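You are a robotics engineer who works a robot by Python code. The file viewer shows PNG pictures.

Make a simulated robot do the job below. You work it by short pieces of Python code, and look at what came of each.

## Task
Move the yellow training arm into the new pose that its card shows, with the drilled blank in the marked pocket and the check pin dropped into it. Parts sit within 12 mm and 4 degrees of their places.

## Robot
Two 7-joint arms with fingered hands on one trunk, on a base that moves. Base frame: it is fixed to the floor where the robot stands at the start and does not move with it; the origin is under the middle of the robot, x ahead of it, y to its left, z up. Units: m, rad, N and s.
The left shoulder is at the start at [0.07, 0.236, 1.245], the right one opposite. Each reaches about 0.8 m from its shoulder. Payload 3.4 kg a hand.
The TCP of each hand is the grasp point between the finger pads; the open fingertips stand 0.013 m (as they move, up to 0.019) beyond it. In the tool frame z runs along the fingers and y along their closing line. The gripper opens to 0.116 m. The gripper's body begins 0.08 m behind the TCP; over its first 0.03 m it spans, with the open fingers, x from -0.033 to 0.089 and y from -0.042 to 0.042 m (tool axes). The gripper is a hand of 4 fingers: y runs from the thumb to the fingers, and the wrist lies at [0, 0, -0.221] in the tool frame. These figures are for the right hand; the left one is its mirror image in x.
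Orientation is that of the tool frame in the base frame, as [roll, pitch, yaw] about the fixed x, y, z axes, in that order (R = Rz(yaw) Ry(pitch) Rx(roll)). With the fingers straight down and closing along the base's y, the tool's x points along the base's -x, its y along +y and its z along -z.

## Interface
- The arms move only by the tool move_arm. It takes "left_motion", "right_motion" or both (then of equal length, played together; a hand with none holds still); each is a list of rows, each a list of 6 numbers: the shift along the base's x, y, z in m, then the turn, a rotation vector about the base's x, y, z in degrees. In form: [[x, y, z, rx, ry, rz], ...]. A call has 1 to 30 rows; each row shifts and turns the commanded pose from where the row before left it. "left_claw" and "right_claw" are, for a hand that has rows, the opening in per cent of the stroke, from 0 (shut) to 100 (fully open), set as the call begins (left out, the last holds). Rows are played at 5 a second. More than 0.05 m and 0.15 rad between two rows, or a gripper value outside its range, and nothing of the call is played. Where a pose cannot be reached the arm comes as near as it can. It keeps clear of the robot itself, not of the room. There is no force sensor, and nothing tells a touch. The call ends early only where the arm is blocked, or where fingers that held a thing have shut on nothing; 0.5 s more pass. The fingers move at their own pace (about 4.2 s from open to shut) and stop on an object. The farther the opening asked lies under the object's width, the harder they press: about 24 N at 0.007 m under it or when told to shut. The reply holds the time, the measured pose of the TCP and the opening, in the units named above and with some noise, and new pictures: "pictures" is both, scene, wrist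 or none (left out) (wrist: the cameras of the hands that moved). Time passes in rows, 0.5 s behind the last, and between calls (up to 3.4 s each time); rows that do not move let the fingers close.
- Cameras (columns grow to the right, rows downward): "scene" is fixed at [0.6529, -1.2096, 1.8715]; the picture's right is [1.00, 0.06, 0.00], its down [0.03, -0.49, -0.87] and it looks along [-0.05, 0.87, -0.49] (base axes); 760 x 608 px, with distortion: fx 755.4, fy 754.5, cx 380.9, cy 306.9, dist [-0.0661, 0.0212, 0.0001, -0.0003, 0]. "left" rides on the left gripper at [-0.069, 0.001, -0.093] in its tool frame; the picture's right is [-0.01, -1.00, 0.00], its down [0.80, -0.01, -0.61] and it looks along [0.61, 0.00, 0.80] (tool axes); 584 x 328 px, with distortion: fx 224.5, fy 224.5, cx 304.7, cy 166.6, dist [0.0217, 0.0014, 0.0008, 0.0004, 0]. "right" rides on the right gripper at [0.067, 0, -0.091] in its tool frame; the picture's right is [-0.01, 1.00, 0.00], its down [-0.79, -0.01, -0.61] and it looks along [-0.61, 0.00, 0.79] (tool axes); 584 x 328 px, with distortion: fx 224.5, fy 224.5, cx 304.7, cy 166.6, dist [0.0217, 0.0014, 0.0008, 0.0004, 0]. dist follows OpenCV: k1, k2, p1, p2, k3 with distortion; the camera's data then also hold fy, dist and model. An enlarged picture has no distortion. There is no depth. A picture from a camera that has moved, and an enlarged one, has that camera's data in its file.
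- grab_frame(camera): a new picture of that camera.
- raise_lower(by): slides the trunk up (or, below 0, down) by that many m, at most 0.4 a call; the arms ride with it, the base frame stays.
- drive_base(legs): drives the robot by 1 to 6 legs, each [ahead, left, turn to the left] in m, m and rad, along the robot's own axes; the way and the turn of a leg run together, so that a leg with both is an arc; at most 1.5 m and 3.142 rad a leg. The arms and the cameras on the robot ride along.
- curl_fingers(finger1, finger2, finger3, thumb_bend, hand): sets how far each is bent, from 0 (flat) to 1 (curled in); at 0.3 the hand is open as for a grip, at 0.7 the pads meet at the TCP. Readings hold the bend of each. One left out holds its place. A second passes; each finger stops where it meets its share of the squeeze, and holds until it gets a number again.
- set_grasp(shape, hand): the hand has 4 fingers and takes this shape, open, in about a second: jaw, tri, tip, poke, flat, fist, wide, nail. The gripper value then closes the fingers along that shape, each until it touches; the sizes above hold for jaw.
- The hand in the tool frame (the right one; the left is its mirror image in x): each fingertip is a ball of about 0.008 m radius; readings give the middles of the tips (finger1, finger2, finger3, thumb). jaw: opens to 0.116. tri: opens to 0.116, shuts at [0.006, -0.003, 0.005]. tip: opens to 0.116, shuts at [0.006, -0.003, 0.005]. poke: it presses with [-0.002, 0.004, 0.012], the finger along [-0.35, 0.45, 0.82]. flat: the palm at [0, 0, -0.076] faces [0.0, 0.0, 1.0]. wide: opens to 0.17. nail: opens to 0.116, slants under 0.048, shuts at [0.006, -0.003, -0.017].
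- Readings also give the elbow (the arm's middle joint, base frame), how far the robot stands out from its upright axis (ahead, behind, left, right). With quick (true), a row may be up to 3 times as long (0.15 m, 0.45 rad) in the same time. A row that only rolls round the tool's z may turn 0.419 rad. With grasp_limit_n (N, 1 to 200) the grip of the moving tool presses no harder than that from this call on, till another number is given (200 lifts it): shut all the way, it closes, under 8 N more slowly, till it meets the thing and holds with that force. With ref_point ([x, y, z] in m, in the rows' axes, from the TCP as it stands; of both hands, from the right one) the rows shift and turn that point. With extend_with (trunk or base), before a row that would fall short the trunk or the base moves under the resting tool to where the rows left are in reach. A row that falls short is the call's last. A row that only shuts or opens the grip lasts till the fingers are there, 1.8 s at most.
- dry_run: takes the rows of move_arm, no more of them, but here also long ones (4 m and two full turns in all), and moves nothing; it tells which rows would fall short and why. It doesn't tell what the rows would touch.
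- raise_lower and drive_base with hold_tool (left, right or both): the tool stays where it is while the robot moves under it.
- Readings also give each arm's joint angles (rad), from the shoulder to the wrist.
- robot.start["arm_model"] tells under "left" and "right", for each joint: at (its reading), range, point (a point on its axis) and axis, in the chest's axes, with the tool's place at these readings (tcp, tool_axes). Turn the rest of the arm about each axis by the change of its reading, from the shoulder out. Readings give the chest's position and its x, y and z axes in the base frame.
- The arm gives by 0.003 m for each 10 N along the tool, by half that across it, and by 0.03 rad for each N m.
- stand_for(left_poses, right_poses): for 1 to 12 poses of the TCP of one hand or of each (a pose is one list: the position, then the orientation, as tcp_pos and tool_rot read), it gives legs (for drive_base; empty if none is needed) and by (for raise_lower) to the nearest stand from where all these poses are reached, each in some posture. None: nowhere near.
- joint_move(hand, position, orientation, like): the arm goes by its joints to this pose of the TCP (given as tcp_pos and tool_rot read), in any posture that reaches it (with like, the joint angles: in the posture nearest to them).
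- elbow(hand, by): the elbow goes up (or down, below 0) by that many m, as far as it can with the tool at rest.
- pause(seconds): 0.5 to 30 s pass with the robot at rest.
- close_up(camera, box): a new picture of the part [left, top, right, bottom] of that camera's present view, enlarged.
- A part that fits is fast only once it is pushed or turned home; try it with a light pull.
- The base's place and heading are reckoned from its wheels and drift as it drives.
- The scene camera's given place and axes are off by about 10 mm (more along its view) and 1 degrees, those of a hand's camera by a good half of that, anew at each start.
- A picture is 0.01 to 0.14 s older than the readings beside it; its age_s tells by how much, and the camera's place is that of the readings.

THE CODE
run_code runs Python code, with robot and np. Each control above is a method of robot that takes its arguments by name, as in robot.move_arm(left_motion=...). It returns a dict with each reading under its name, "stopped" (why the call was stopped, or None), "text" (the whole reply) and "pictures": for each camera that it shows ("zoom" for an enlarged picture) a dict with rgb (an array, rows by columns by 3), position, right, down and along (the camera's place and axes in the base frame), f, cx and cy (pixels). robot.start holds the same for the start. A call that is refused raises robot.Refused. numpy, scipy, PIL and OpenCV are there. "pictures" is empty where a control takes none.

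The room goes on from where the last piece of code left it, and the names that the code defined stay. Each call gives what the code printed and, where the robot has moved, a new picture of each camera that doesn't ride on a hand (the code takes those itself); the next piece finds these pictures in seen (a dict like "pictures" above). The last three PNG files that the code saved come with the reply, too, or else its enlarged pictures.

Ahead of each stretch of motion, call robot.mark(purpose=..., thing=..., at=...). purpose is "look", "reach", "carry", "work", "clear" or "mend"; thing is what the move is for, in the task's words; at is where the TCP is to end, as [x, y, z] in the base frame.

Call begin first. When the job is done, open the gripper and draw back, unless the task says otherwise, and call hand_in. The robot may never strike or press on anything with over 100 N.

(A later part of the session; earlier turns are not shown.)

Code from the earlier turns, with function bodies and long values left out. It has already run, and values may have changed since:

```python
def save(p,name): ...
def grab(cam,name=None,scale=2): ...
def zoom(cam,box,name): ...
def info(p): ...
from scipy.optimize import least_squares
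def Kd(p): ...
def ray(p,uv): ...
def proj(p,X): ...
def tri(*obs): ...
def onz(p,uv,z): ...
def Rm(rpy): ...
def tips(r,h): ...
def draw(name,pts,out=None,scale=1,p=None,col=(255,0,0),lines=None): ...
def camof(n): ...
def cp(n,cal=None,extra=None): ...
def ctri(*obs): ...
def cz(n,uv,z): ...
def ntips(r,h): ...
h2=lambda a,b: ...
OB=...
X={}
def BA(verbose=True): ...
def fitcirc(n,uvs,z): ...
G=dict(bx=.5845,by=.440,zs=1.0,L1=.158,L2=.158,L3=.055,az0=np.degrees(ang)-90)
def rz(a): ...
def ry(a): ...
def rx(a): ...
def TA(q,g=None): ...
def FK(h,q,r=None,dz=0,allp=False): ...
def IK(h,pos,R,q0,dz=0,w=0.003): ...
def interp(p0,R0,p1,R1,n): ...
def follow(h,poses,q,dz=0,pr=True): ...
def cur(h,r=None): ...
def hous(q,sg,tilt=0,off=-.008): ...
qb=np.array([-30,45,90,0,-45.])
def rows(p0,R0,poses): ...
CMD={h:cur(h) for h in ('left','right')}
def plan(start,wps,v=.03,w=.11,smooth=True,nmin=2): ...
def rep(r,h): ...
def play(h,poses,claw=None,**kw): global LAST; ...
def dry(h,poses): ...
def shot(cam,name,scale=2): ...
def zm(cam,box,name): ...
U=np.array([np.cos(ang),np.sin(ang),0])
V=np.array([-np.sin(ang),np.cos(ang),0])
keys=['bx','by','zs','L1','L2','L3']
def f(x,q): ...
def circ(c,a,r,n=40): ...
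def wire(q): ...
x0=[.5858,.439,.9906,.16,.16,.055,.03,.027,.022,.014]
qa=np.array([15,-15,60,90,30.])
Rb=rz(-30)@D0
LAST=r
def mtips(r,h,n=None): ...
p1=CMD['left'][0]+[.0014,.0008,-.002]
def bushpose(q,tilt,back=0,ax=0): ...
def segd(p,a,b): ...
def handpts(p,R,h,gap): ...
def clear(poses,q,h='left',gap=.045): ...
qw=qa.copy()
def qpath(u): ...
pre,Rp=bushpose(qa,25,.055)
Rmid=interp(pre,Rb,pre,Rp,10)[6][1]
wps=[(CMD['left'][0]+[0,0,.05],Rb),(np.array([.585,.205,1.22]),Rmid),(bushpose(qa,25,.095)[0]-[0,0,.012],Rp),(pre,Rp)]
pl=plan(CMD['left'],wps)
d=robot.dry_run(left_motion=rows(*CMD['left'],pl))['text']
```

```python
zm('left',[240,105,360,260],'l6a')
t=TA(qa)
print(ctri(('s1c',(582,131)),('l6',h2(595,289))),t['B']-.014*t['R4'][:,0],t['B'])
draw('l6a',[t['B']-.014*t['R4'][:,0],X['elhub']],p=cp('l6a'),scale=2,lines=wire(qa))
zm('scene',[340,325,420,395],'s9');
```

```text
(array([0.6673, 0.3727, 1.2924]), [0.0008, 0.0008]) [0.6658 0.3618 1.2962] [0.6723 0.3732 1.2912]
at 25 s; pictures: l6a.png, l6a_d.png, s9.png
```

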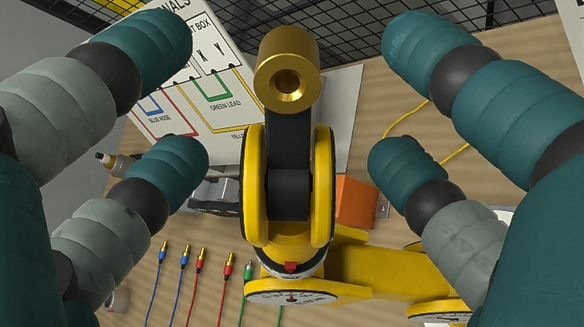

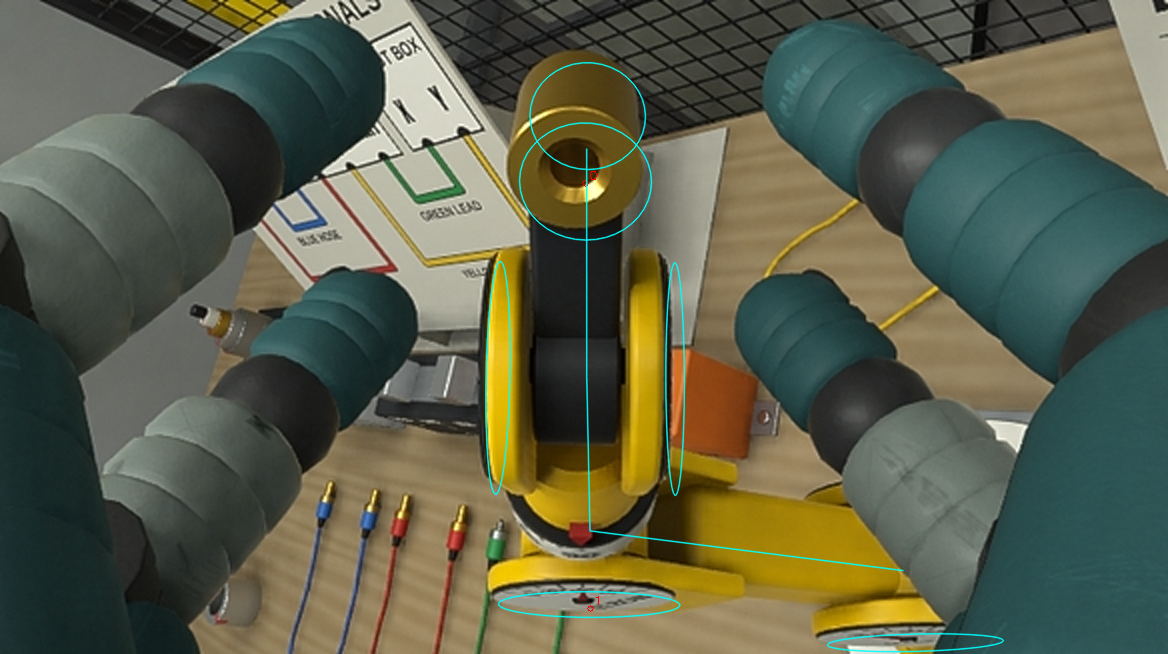

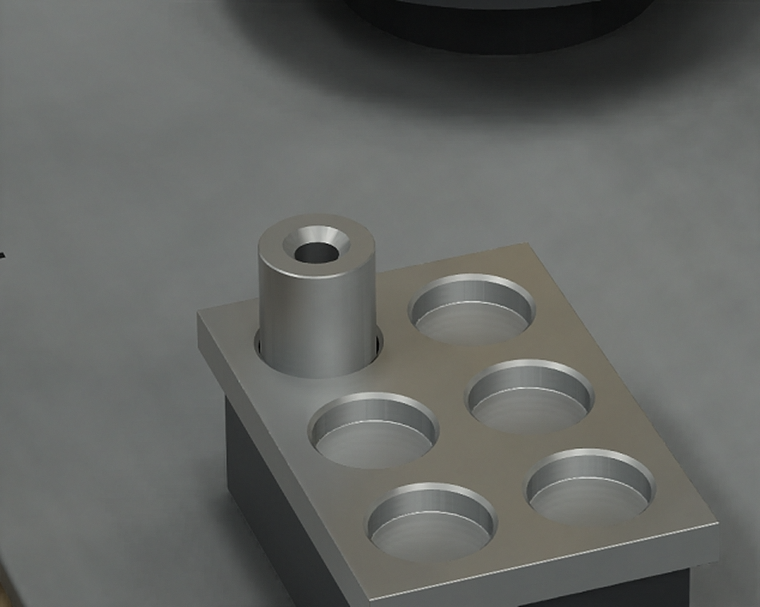

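```python
OB['bush0']=[('s1c',(582,131)),('l6a',(287.5,84))]
OB['elhub'].append(('l6a',(291.5,299.5)));OB['shhub'].append(('l6a',(454,319)))
OB['pk10'].append(('l4a',(371,61)));OB['pk01'].append(('l4a',(184,86)));OB['plBL'].append(('l4a',(81,99)));OB['plBL'].append(('l5a',(70,118)))
OB['plFL'].append(('s9',(197,311)));OB['plBL'][0]=('s9',(527,243))
BA()
PK=np.mean([X['pk%d%d'%(i,j)]+V*.0421*i-U*.0421*j for i,j in [(2,0),(2,1),(1,0),(1,1),(0,1)]],0)
def f(x,q):
    g=dict(G);g.update(zip(keys,x[:6]));t=TA(q,g);res=[]
    res+=list(t['S']-x[6]*t['R0'][:,1]-X['shhub']);res+=list(t['E']-x[7]*t['R0'][:,1]-X['elhub'])
    for n,uv,p in [('s1c',(582,131),t['B']-x[9]*t['R4'][:,0]),('s1c',(640,136),t['B']+x[9]*t['R4'][:,0]),('s1c',(455,336),t['W']-x[8]*t['R3'][:,1]),('l6a',(287.5,84),t['B']-x[9]*t['R4'][:,0]),('l6a',(288,53),t['B']+x[9]*t['R4'][:,0]),('l6a',(287.5,186),t['W'])]:
        o,v=ray(cp(n),uv);res+=list(np.cross(v,p-o))
    res+=list(.5*(TA(qb,g)['B'][:2]-PK[:2]));res+=[x[3]-.16,x[4]-.16,x[5]-.055]
    return np.array(res)*1000
s=least_squares(f,x0,args=(qa,));print(s.x,s.cost,np.round(s.fun,1))
G.update(zip(keys,s.x[:6]));print(TA(qa)['B'],TA(qb)['B'],PK)
draw('l6a',[],p=cp('l6a'),scale=2,lines=wire(qa));draw('s1a',[],p=cp('s1a'),lines=wire(qa))
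```

```text
fr0 1.2; fr0 0.6; fl0 0.8; fl0 0.9; fl0 0.4; fl0 0.7; r0 1.6; r0 0.1; r0 0.3; r0 0.9; l0 1.0; l0 0.4; l0 0.1; l0 0.5; l1 0.3; l1 0.7; l1 0.1; l1 0.7; s2 0.2; s2 0.6; s2 0.4; s2 0.5; screwFR [ 0.5778 -0.0904  0.8608] [0.2, 0.3, 0.2]
pintop [ 0.6021 -0.0501  0.9616] [0.3, 0.3, 0.1]
plFR [0.5694 0.0525 0.9142] [0.1, 0.2]
plBL [0.6019 0.2114 0.9142] [0.5, 0.3, 0.1, 0.2]
pk20 [0.5825 0.0856 0.9142] [0.2, 0.3]
pk21 [0.6215 0.1016 0.9142] [0.2, 0.3]
pk10 [0.5663 0.1243 0.9143] [0.4, 0.2, 0.1]
pk11 [0.605  0.1405 0.9142] [0.2, 0.3]
pk01 [0.5888 0.1794 0.9142] [0.2, 0.2, 0.0]
screwFL [0.3543 0.4402 0.8607] [0.2, 0.4, 0.1]
tabFR [ 0.561  -0.1576  0.8474] [0.2, 0.4]
holdtop [ 0.6021 -0.0497  0.8888] [0.2, 0.0, 0.2]
screwBR [0.8577 0.0252 0.8605] [0.2, 0.9]
blank0 [0.4627 0.3274 0.8977] [0.1, 0.2, 0.1]
shhub [0.5614 0.4226 0.989 ] [0.1, 0.6, 0.2]
elhub [0.5397 0.4583 1.1439] [0.3, 0.6, 0.3]
plFL [0.5178 0.176  0.9142] [0.7, 0.7, 0.3]
bush0 [0.6668 0.3676 1.2944] [0.3, 0.1]
{'scene': array([-0.0002,  0.0061, -0.0143, -0.0117, -0.0034,  0.0126]), 'left': array([ 0.0026,  0.0011, -0.0009, -0.0018,  0.0029,  0.0021]), 'right': array([ 0.0061, -0.0058, -0.0153, -0.0054, -0.0074,  0.0062])} 14.04817056343748
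[0.5861 0.4422 0.9893 0.1603 0.16   0.0556 0.0316 0.0268 0.0199 0.0138] 2.131798762277247 [-0.2  0.3  0.3 -0.2  0.2  0.2  0.6  0.   0.1  0.1  0.1  0.4 -0.1  0.1
  0.3 -0.4  0.2  0.3 -0.7  0.1 -0.  -0.2 -0.9 -1.   0.4 -0.3  0.3  0.
  0.6]
[0.6729 0.3757 1.2913] [0.5508 0.1624 0.9895] [0.5499 0.1631 0.9142]
at 25 s; pictures: l6a_d.png, s1a_d.png
```

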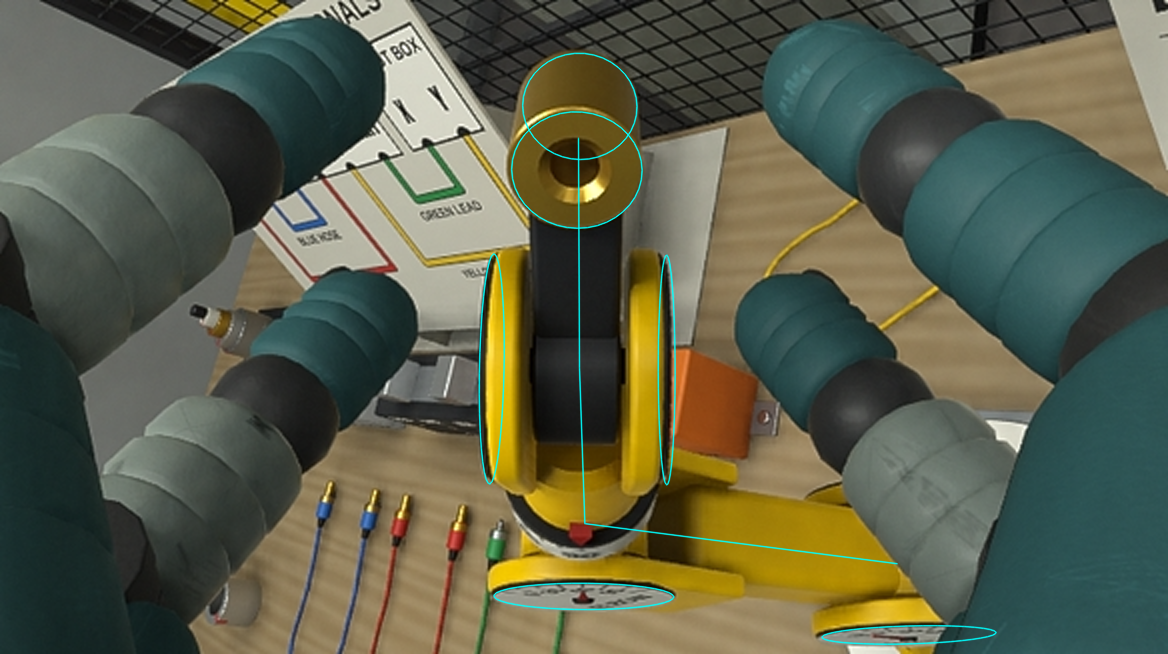

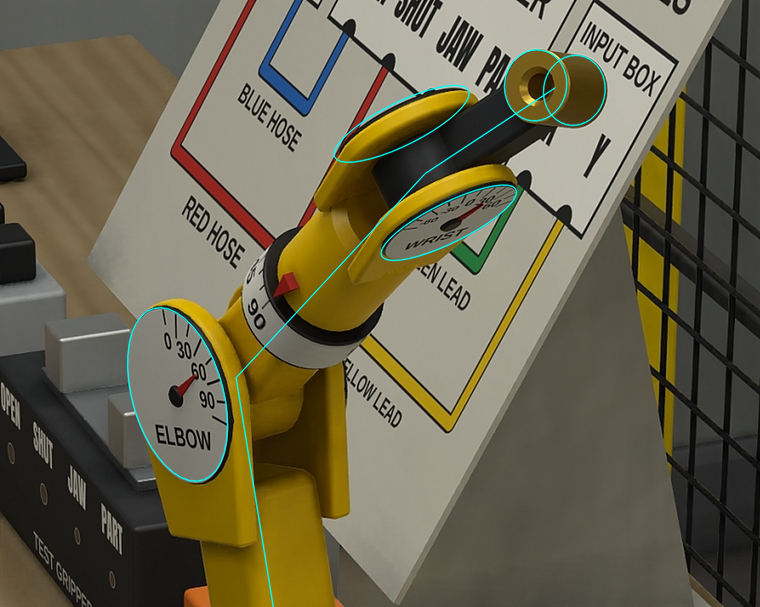

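```python
def bushpose(q,tilt,back=0,ax=0.001):
    t=TA(q);_,R=hous(q,-1,tilt)
    return t['B']+ax*t['R4'][:,0]-.0012*t['R4'][:,2]-R@np.array([.019,0,.005+back]),R
r=play('left',plan(CMD['left'],[bushpose(qa,25)],v=.014),claw=30)
r=play('left',[CMD['left']],claw=10,grasp_limit_n=200)
shot('left','l7');zm('scene',[365,130,475,230],'s10');
draw('l7',[],p=cp('l7'),scale=2,lines=wire(qa),out='l7')
```

```text
t 26.4 stopped None | pos [0.6834 0.3665 1.3052] err mm [-0.1 -1.6  1.4] rot err [-0.   0.1  0. ] gap 0.0343 bend [0.58, 0.58, 0.58, 0.58] 
 q [2.054, 0.499, -1.97, 1.19, 0.747, -1.595, 2.292] elbow [0.2997, 0.3453, 1.353] chest [0.0044, -0.0003, 1.2456] 
 tips [[-0.0197, 0.0242, 0.0048], [0.0189, 0.0264, 0.0053], [0.0191, -0.025, 0.0055], [-0.0195, -0.0243, 0.0051]]
t 32.0 stopped None | pos [0.6839 0.366  1.3054] err mm [ 0.4 -2.1  1.6] rot err [0.  0.  0.1] gap 0.0181 bend [0.74, 0.64, 0.64, 0.66] 
 q [2.054, 0.499, -1.97, 1.19, 0.747, -1.595, 2.292] elbow [0.2997, 0.3453, 1.353] chest [0.0047, -0.0006, 1.2456] 
 tips [[-0.0184, 0.0027, -0.0025], [0.0192, 0.0171, 0.0048], [0.0177, -0.0162, 0.004], [-0.0195, -0.0078, 0.0004]]
at 33 s; pictures: scene, s10.png, l7.png
```

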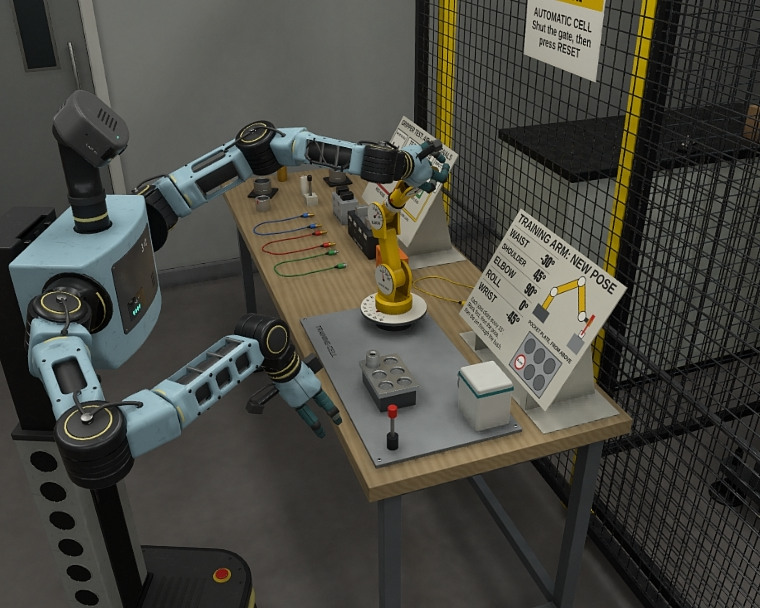

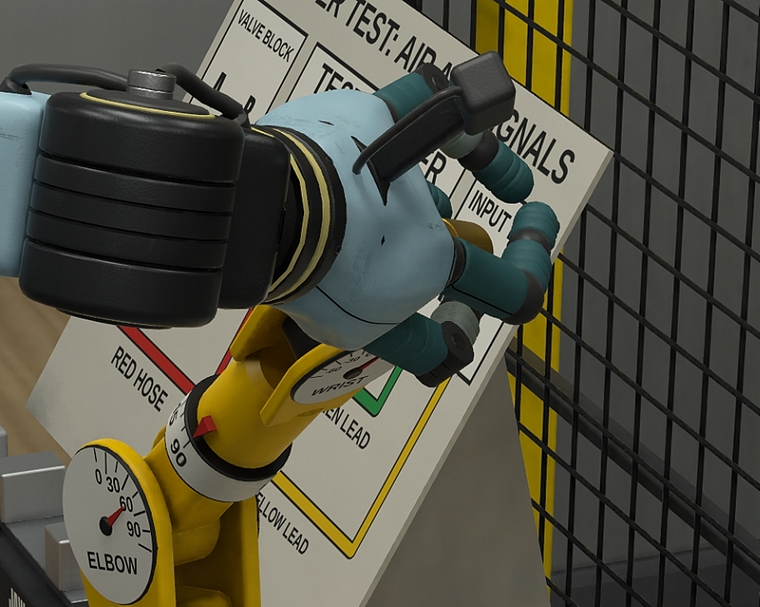

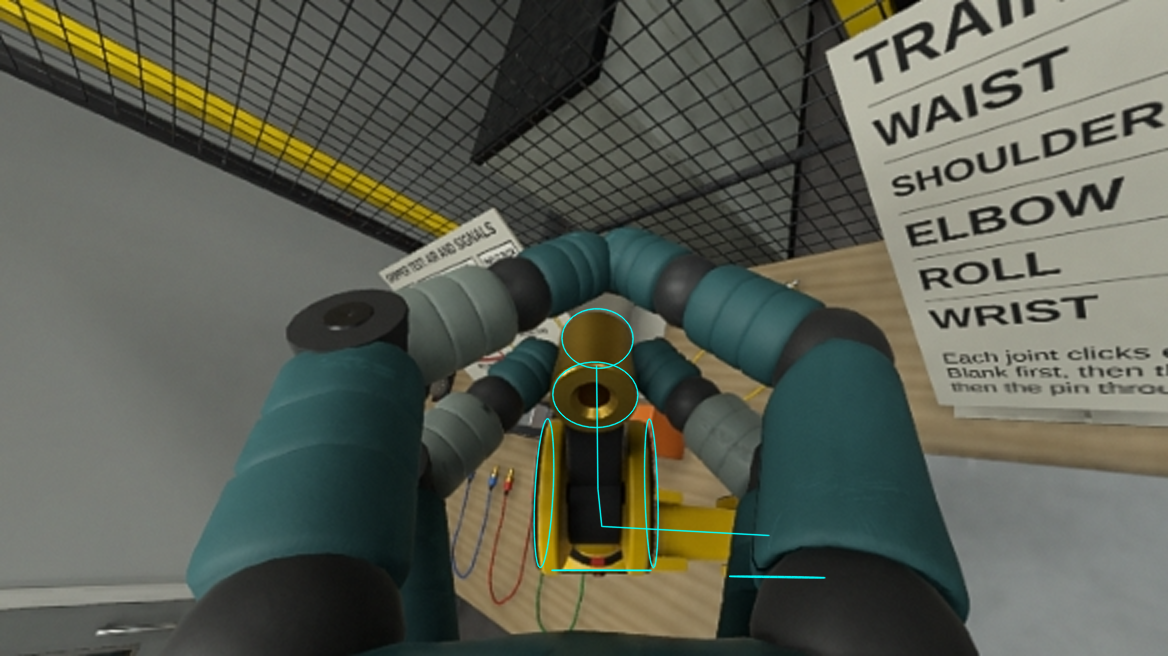

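```python
def sync(h,k=.5):
    p,R=cur(h);CMD[h]=(CMD[h][0]+k*(p-CMD[h][0]),CMD[h][1])
sync('left')
t=TA(qa);tipl=np.array([.019,0,.005])
loc=t['R4'].T@(CMD['left'][0]+CMD['left'][1]@tipl-t['W']);print(loc)
def wpose(w):
    q=qa.copy();q[4]=w;t=TA(q);R=hous(q,-1,25+(w-30)*35/75)[1]
    return t['W']+t['R4']@loc-R@tipl,R
robot.mark(purpose='work',thing='training arm wrist joint',at=wpose(-45)[0].tolist())
r=play('left',[wpose(w) for w in (27,22,16,10,4,0)])
shot('left','l8');zm('scene',[355,130,465,230],'s11');
qq=qa.copy();qq[4]=0
draw('l8',[],p=cp('l8'),scale=2,lines=wire(qq),out='l8');draw('s11',[],p=cp('s11'),lines=wire(qq),out='s11')
```

```text
[-0.     -0.0001  0.0552]
t 34.7 stopped None | pos [0.6618 0.3427 1.3102] err mm [ 0.3 -0.2  0.2] rot err [-0.   0.2 -0. ] gap 0.0169 bend [0.74, 0.64, 0.64, 0.66] 
 q [2.136, 0.661, -2.042, 1.578, 0.576, -1.571, 2.443] elbow [0.275, 0.3865, 1.361] chest [0.0044, -0.0004, 1.2453] 
 tips [[-0.0184, 0.0027, -0.0025], [0.0192, 0.0171, 0.0048], [0.0187, -0.0168, 0.0046], [-0.0195, -0.0078, 0.0004]]
at 35 s; pictures: scene, l8.png, s11.png
```

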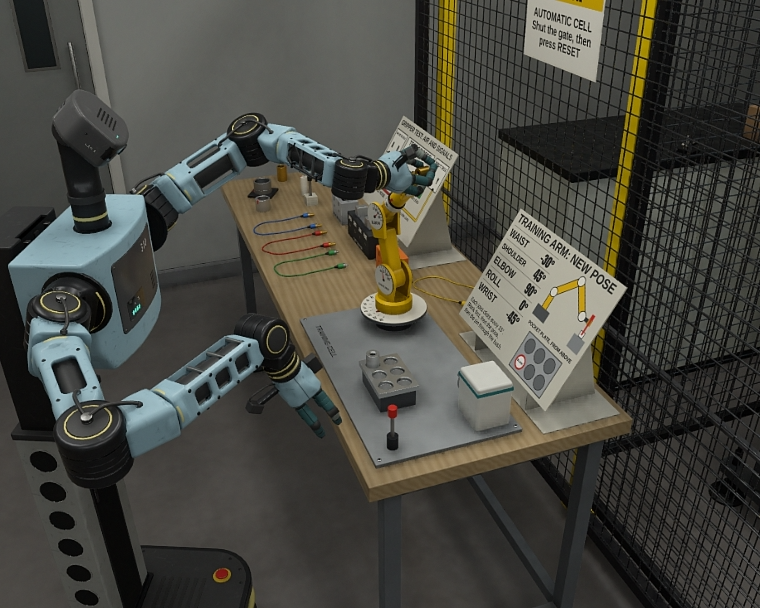

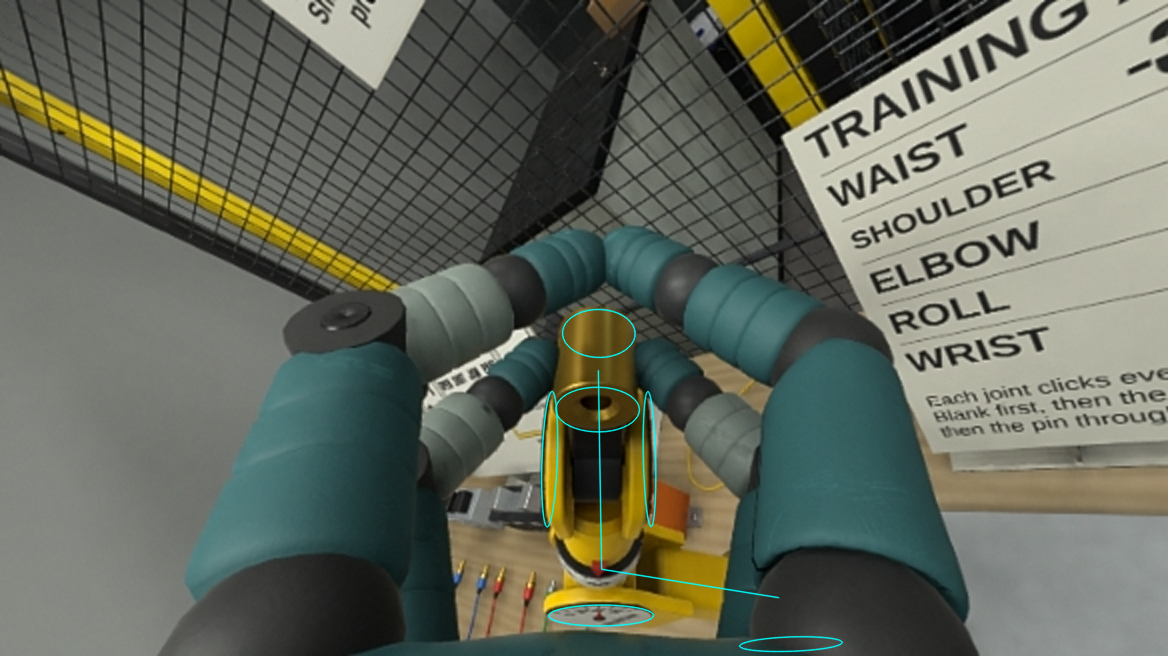

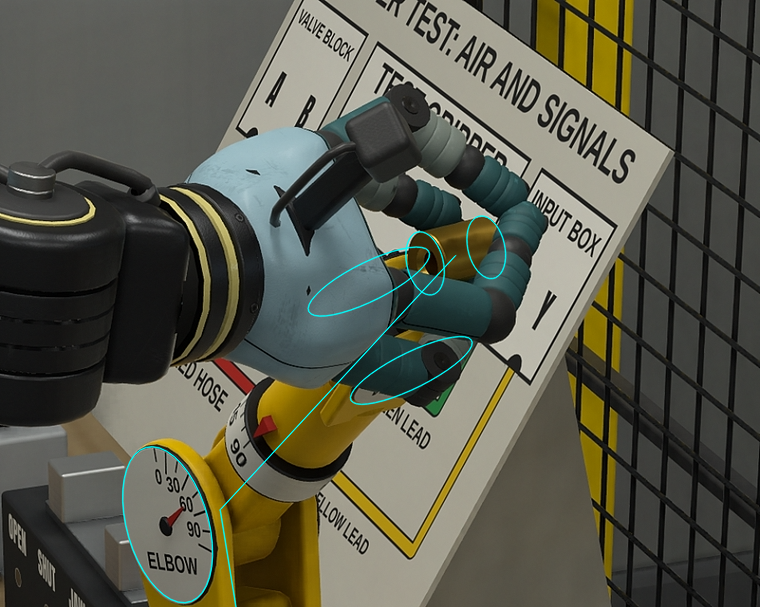

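```python
r=play('left',[wpose(w) for w in (-4,-11,-18,-25,-32,-38,-43,-46)])
shot('left','l9');zm('scene',[345,130,455,230],'s12');zm('left',[240,130,360,328],'l9a')
draw('l9a',[],p=cp('l9a'),scale=2,lines=wire(qw),out='l9a');draw('s12',[],p=cp('s12'),lines=wire(qw),out='s12')
```

```text
t 37.0 stopped None | pos [0.6161 0.3253 1.2959] err mm [-0.3  0.6 -0.9] rot err [-0.1  0.1  0.1] gap 0.0177 bend [0.72, 0.63, 0.64, 0.65] 
 q [2.091, 0.955, -2.087, 2.025, 0.093, -1.531, 2.552] elbow [0.2329, 0.448, 1.3207] chest [0.0039, 0.0007, 1.2439] 
 tips [[-0.0188, 0.0056, 0.0004], [0.0187, 0.0177, 0.0045], [0.0187, -0.0168, 0.0046], [-0.0189, -0.01, 0.0026]]
at 37 s; pictures: scene, l9.png, l9a.png, s12.png
```

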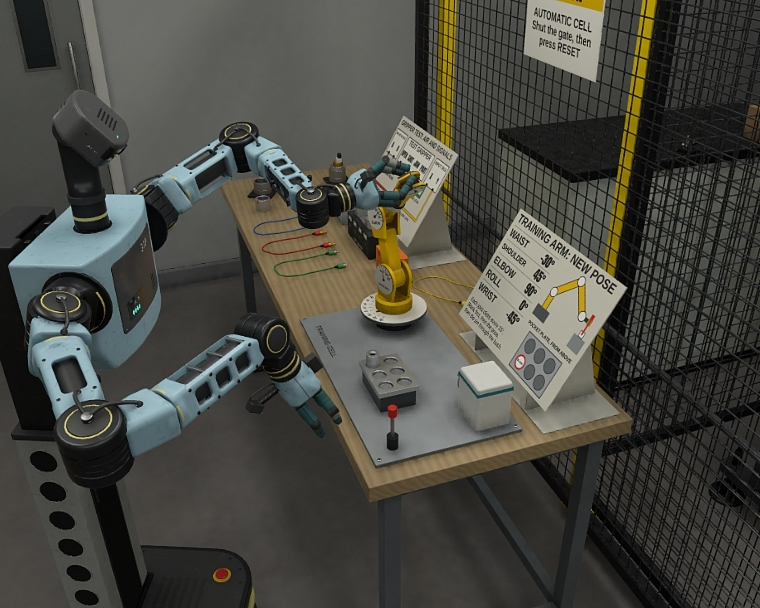

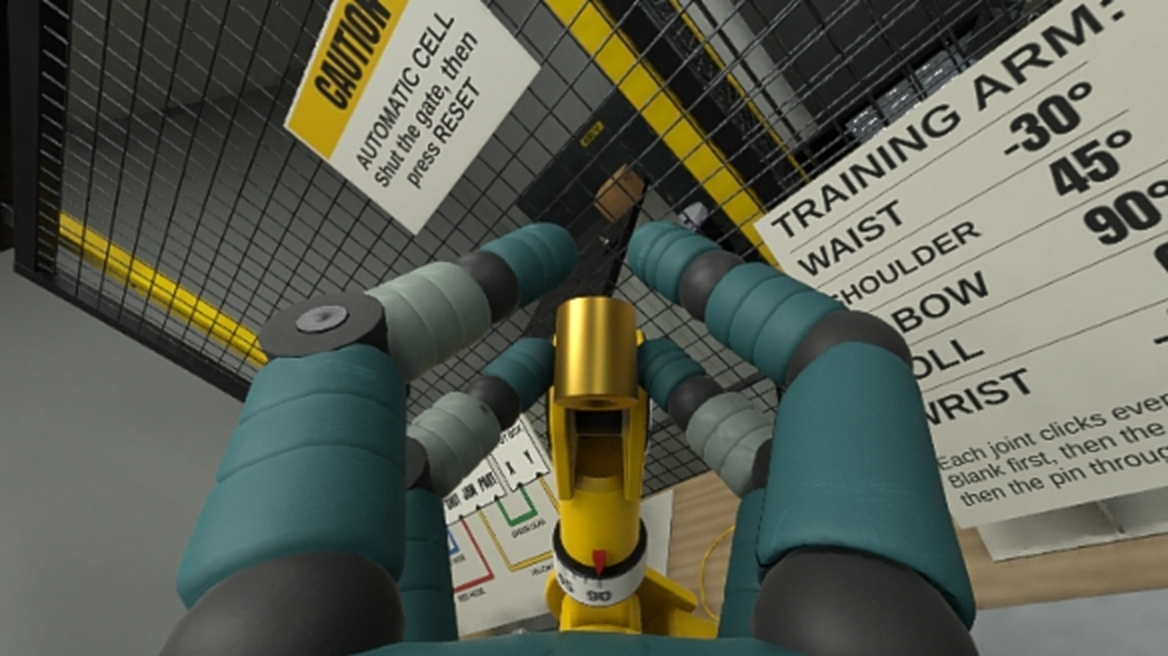

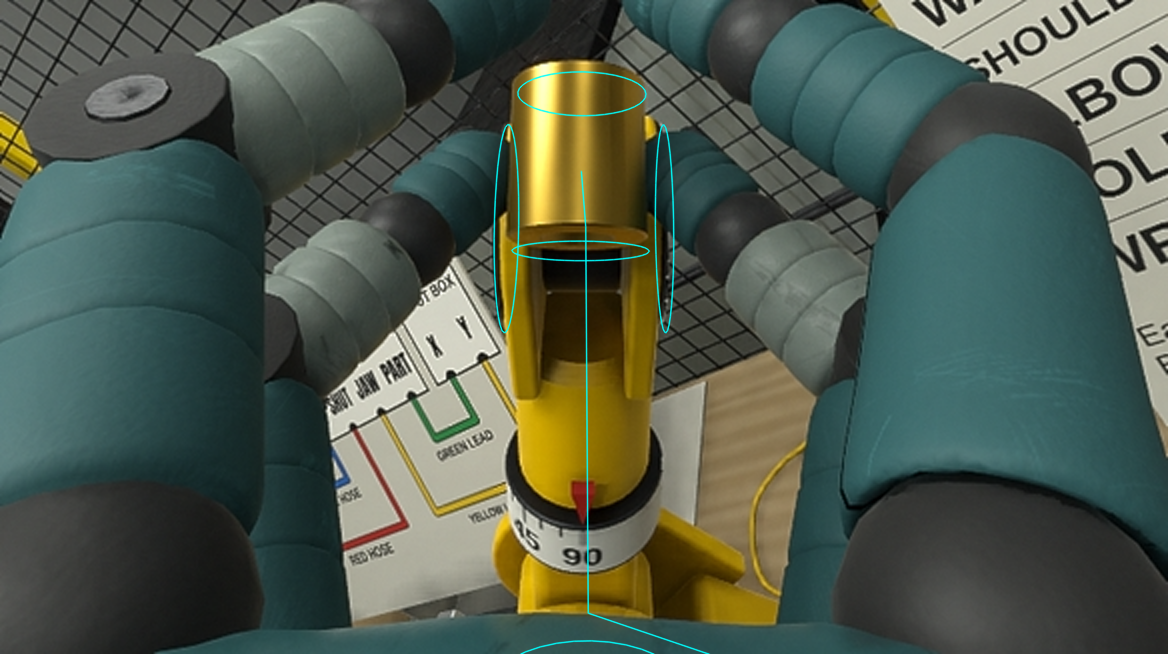

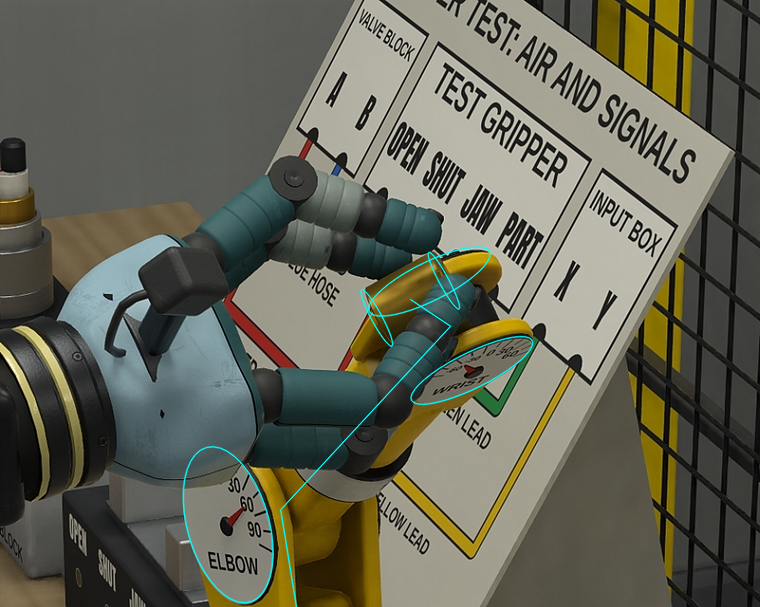

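```python
def hpose(q,tilt=-10):
    p,R=hous(q,-1,tilt,off=-.004);return p-.004*R[:,2],R
robot.mark(purpose='reach',thing='training arm (wrist housing)',at=hpose(qw)[0].tolist())
r=play('left',[CMD['left']],claw=50)
r=play('left',plan(CMD['left'],[hpose(qw)],v=.014))
shot('left','l10');zm('scene',[355,140,455,230],'s13');zm('left',[240,130,360,328],'l10a')
draw('l10a',[],p=cp('l10a'),scale=2,lines=wire(qw),out='l10a');draw('s13',mtips(LAST,'left'),p=cp('s13'),out='s13')
```

```text
t 38.6 stopped None | pos [0.6165 0.3253 1.2963] err mm [ 0.1  0.6 -0.5] rot err [0.2 0.1 0.1] gap 0.0599 bend [0.49, 0.5, 0.5, 0.49] 
 q [2.091, 0.955, -2.089, 2.023, 0.089, -1.527, 2.548] elbow [0.2329, 0.448, 1.3207] chest [0.0039, 0.0005, 1.2439] 
 tips [[-0.019, 0.0376, 0.0051], [0.0187, 0.0363, 0.0049], [0.0191, -0.0366, 0.0052], [-0.0196, -0.0379, 0.0049]]
t 40.6 stopped None | pos [0.625  0.3874 1.2516] err mm [ 0.1  1.6 -2.3] rot err [ 0.4 -0.1 -0.2] gap 0.0586 bend [0.5, 0.5, 0.5, 0.5] 
 q [1.962, 1.121, -2.082, 1.981, -0.086, -1.374, 2.585] elbow [0.2044, 0.4719, 1.2859] chest [0.0032, -0.0002, 1.246] 
 tips [[-0.019, 0.0376, 0.0051], [0.0187, 0.0363, 0.0049], [0.0191, -0.0366, 0.0052], [-0.0189, -0.0366, 0.0046]]
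at 41 s; pictures: scene, l10.png, l10a.png, s13.png
```

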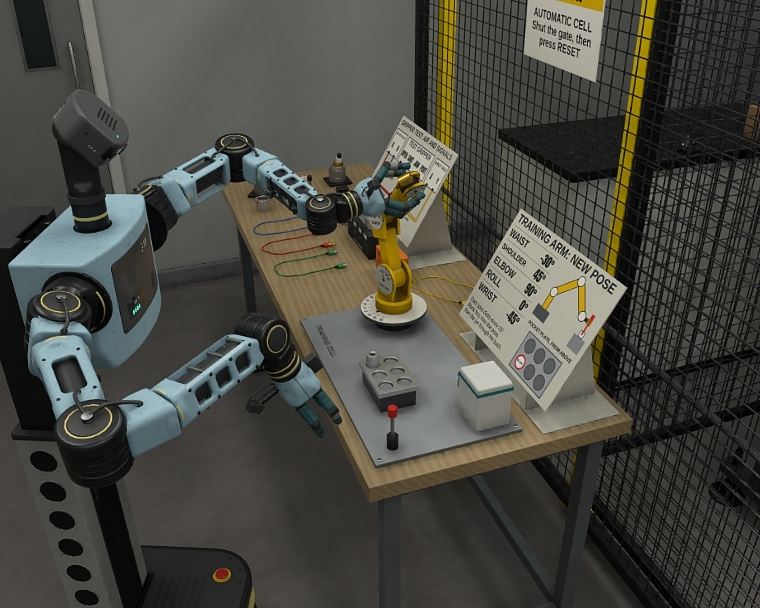

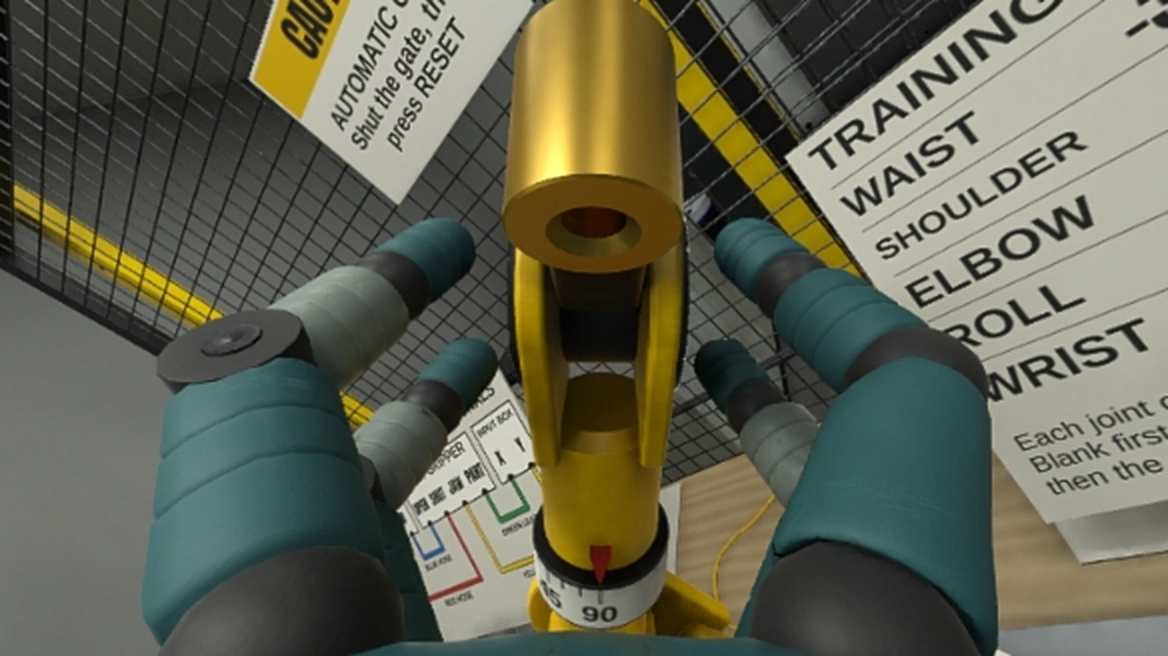

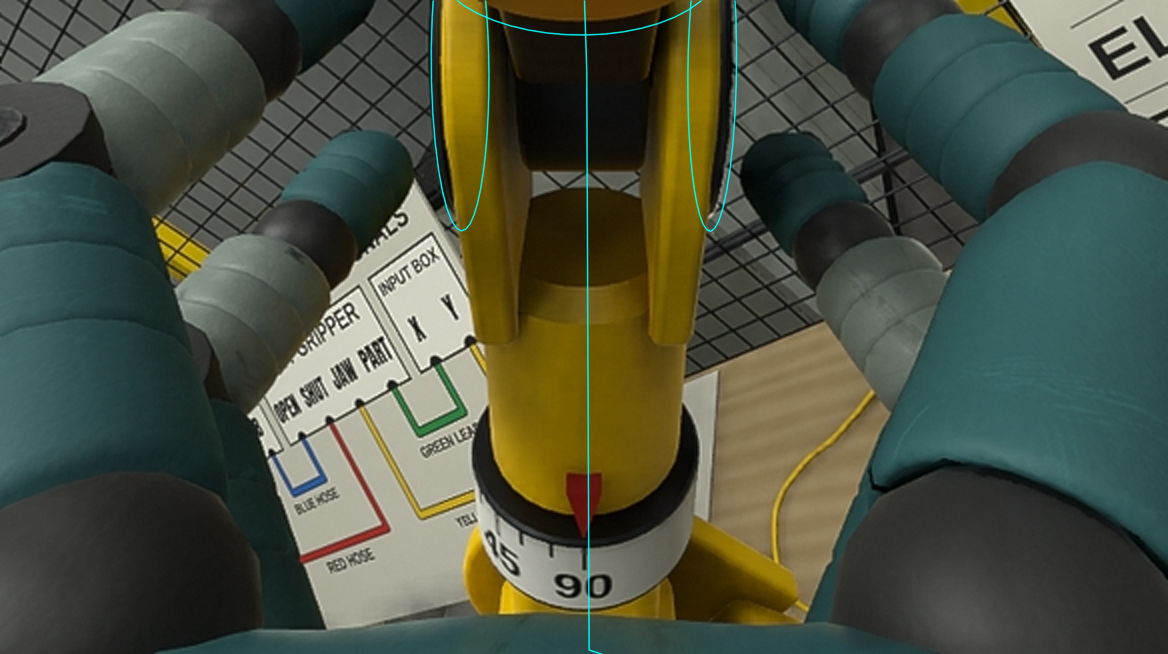

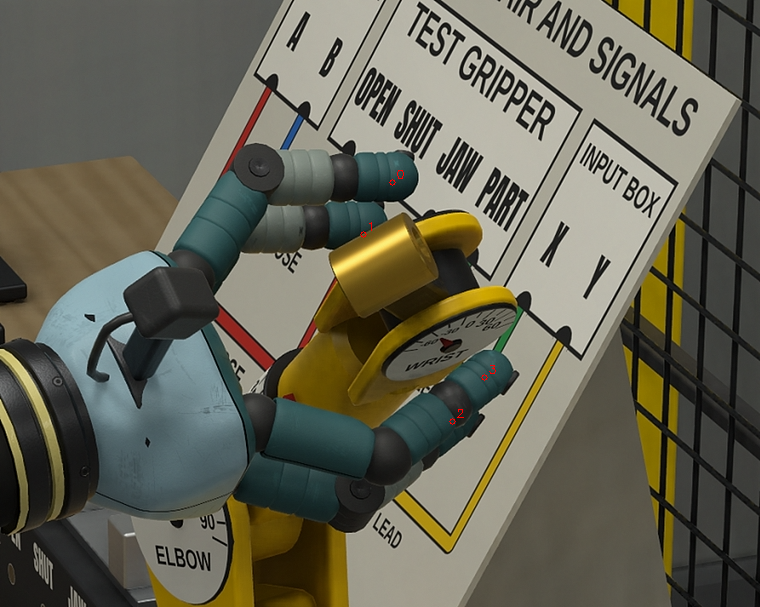

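```python
zm('scene',[385,160,435,205],'s14')
t=TA(qw);c=t['W']-.0199*t['R3'][:,1]
L=[]
for w in (-60,-45,-30):
    qq=qa.copy();qq[4]=w;L.append([c+TA(qq)['R4'][:,2]*.016,c+TA(qq)['R4'][:,2]*.03])
draw('s14',[],p=cp('s14'),lines=L+wire(qw)[1:5])
draw('l10',[],p=cp('l10'),scale=2,lines=wire(qw))
```

```text
at 41 s; pictures: s14.png, s14_d.png, l10_d.png
```

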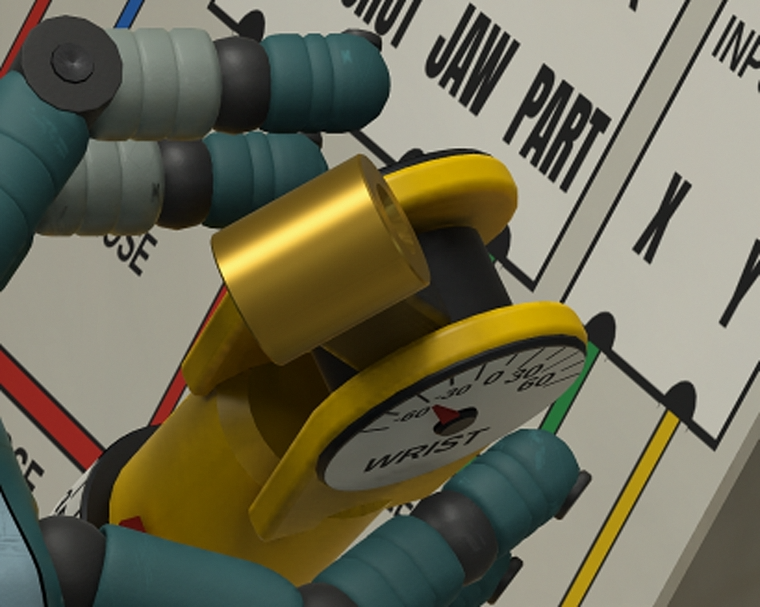

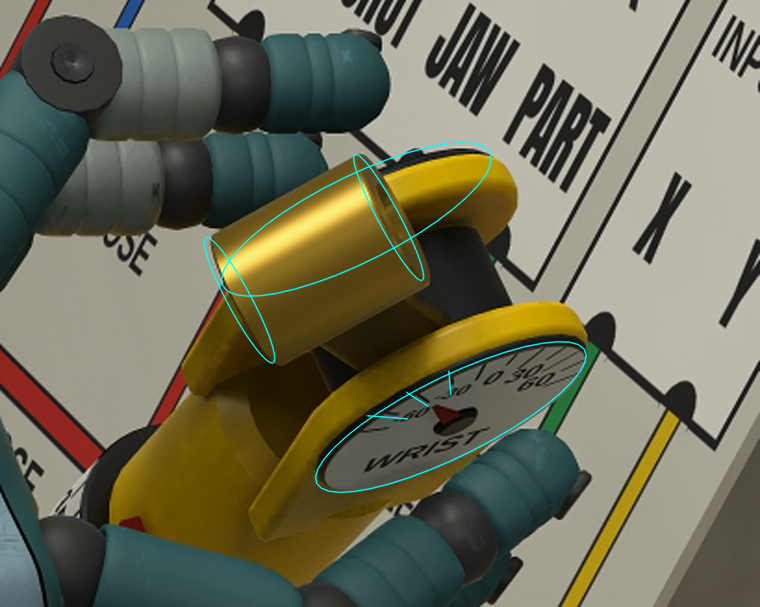

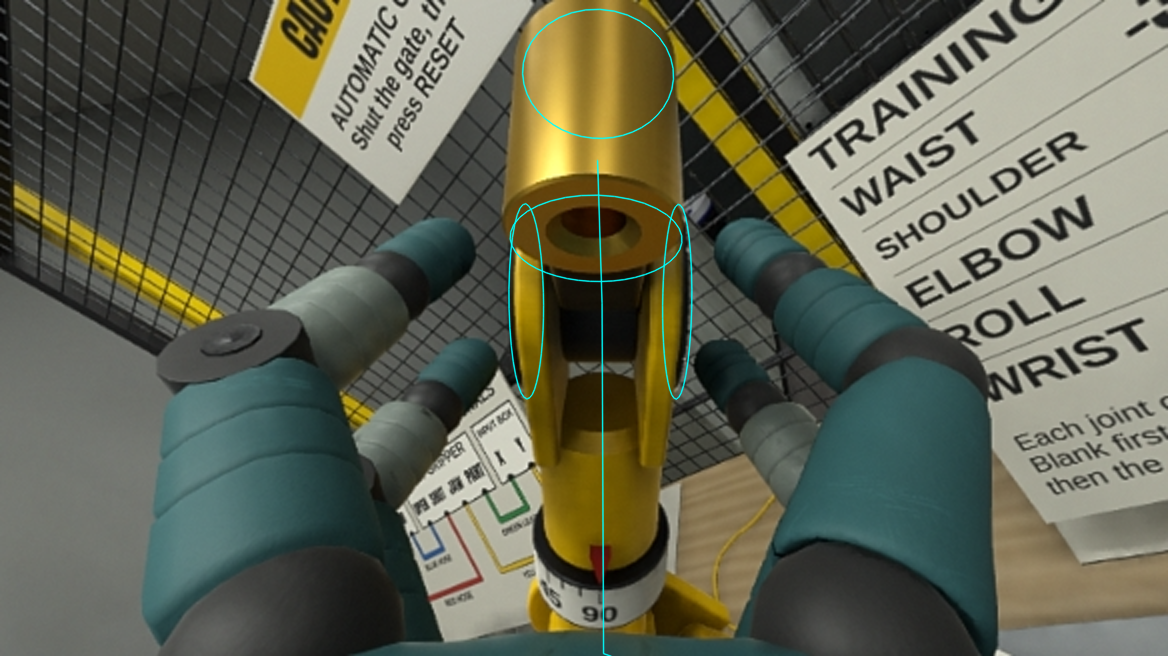

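```python
r=play('left',[CMD['left']],claw=20)
sync('left')
t=TA(qw);relp=t['R3'].T@(CMD['left'][0]-t['W']);relR=t['R3'].T@CMD['left'][1]
def hp(q):
    t=TA(q);return t['W']+t['R3']@relp,t['R3']@relR
shot('left','l11')
qm=np.array([0,15,75,45,-45.])
def ease(n):
    w=np.ones(n);w[0]=w[-1]=.35;w[1]=w[-2]=.7;return np.cumsum(w)/w.sum()
def st1(u):
    q=qw+(qm-qw)*u;q[0]=15-15*np.clip((u-.4)/.6,0,1);return q
pl=[hp(st1(u)) for u in ease(15)]
d=robot.dry_run(left_motion=rows(*CMD['left'],pl+[hp(qm+(qb-qm)*u) for u in ease(15)]))['text'];print(d)
if 'every row' in d and .028<LAST['left_finger_gap']<.042:
    robot.mark(purpose='work',thing='training arm (waist, shoulder, elbow, roll)',at=hp(qb)[0].tolist())
    r=play('left',pl)
    shot('left','l12');zm('scene',[330,160,480,340],'s15')
    draw('l12',[],p=cp('l12'),scale=2,lines=wire(qm),out='l12');draw('s15',[],p=cp('s15'),lines=wire(qm),out='s15')
```

```text
t 42.2 stopped None | pos [0.626  0.3874 1.2529] err mm [ 1.1  1.6 -1. ] rot err [ 0.2  0.  -0. ] gap 0.0308 bend [0.6, 0.6, 0.6, 0.59] 
 q [1.96, 1.117, -2.079, 1.977, -0.079, -1.375, 2.585] elbow [0.2099, 0.4686, 1.2862] chest [0.0034, 0.0004, 1.245] 
 tips [[-0.0188, 0.022, 0.003], [0.0198, 0.0219, 0.0041], [0.019, -0.0213, 0.0036], [-0.0186, -0.0218, 0.0033]]
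every row is in reach
left fingertips at the last pose, as now bent (base frame): [[0.577, 0.203, 0.981], [0.581, 0.234, 1.003], [0.538, 0.24, 1.003], [0.534, 0.209, 0.981]]
t 45.7 stopped None | pos [0.66   0.2612 1.1456] err mm [-0.1  0.7 -0.5] rot err [-0.1 -0.2 -0. ] gap 0.0311 bend [0.6, 0.6, 0.6, 0.59] 
 q [2.129, 0.799, -2.135, 1.658, 1.204, -0.962, 1.34] elbow [0.253, 0.411, 1.3416] chest [0.0036, 0.001, 1.2432] 
 tips [[-0.0188, 0.022, 0.003], [0.0198, 0.0219, 0.0041], [0.019, -0.0213, 0.0036], [-0.0182, -0.0225, 0.0039]]
at 46 s; pictures: scene, l11.png, l12.png, s15.png
```

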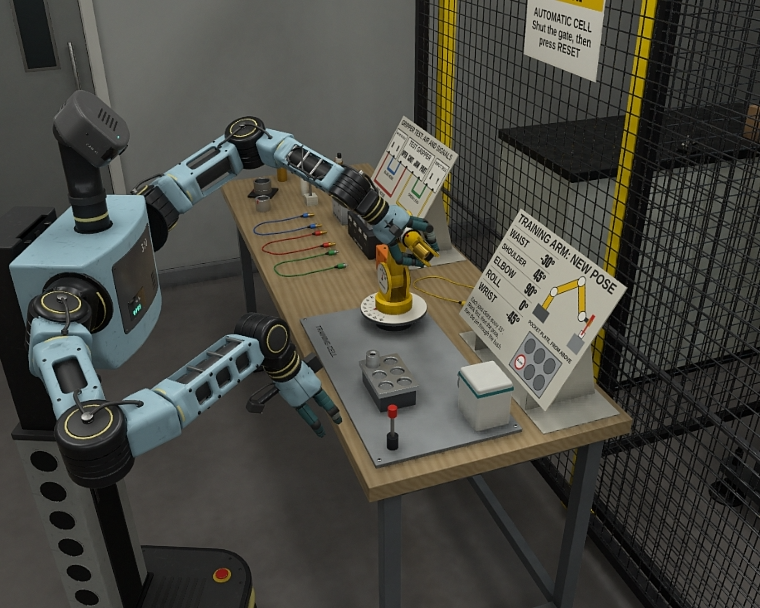

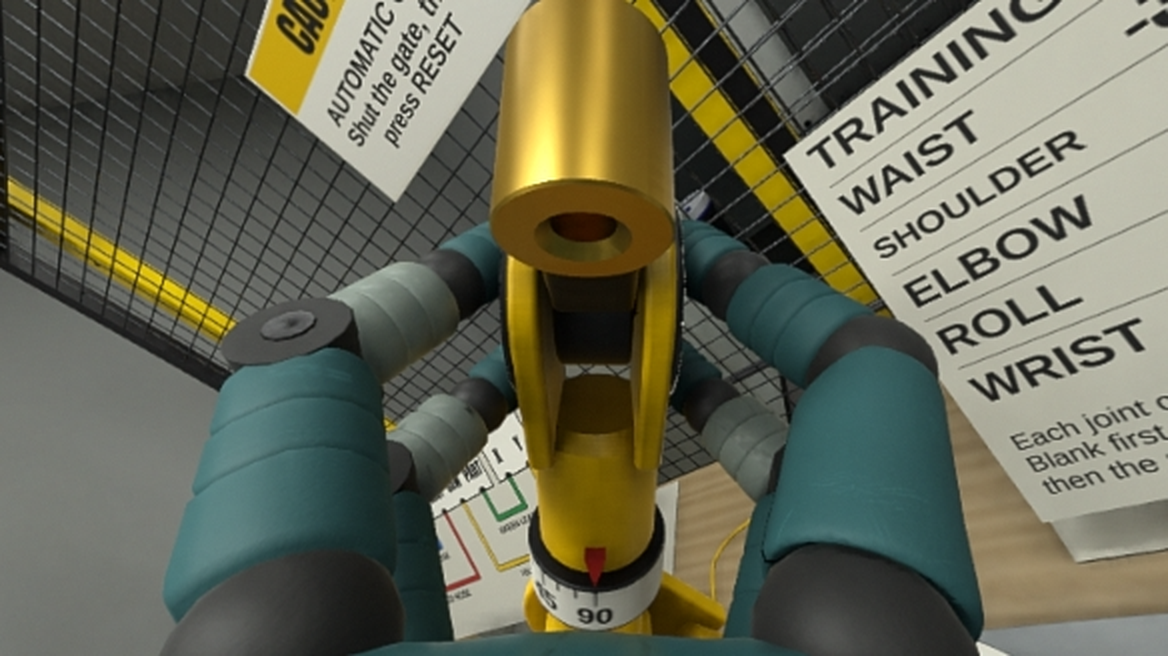

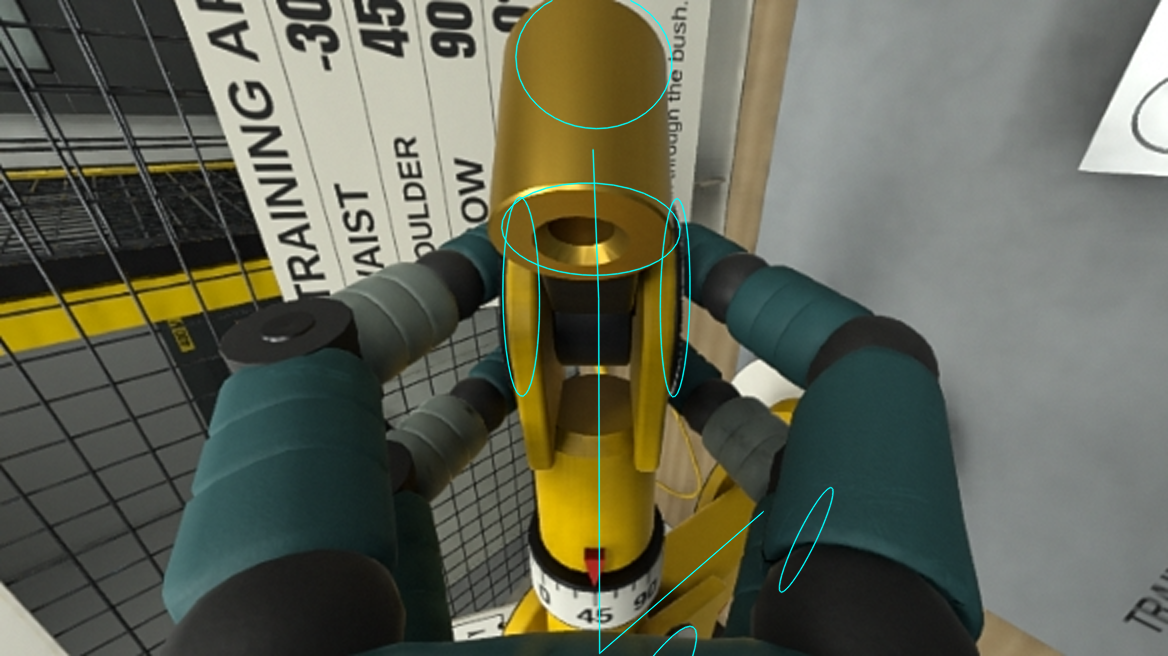

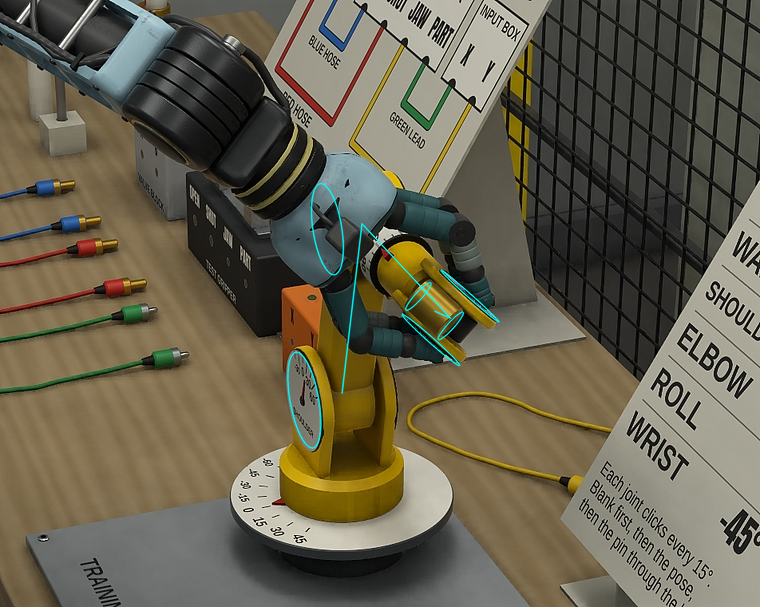

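```python
pl=[hp(qm+(qb-qm)*u) for u in ease(17)]
r=play('left',pl)
shot('left','l13');zm('scene',[300,230,450,390],'s16');shot('right','r3')
draw('l13',[],p=cp('l13'),scale=2,lines=wire(qb),out='l13');draw('s16',[],p=cp('s16'),lines=wire(qb),out='s16');draw('r3',[],p=cp('r3'),scale=2,lines=wire(qb),out='r3')
```

```text
t 49.6 stopped None | pos [0.5572 0.2204 0.9961] err mm [-0.6  1.3  0.8] rot err [-0.   0.1 -0. ] gap 0.031 bend [0.6, 0.6, 0.6, 0.59] 
 q [1.826, 0.278, -2.192, 1.306, 1.546, -1.567, 0.831] elbow [0.3323, 0.2864, 1.298] chest [0.0039, 0.0005, 1.2462] 
 tips [[-0.0188, 0.022, 0.003], [0.0198, 0.0219, 0.0041], [0.019, -0.0213, 0.0036], [-0.0194, -0.0222, 0.004]]
at 50 s; pictures: scene, l13.png, s16.png, r3.png
```

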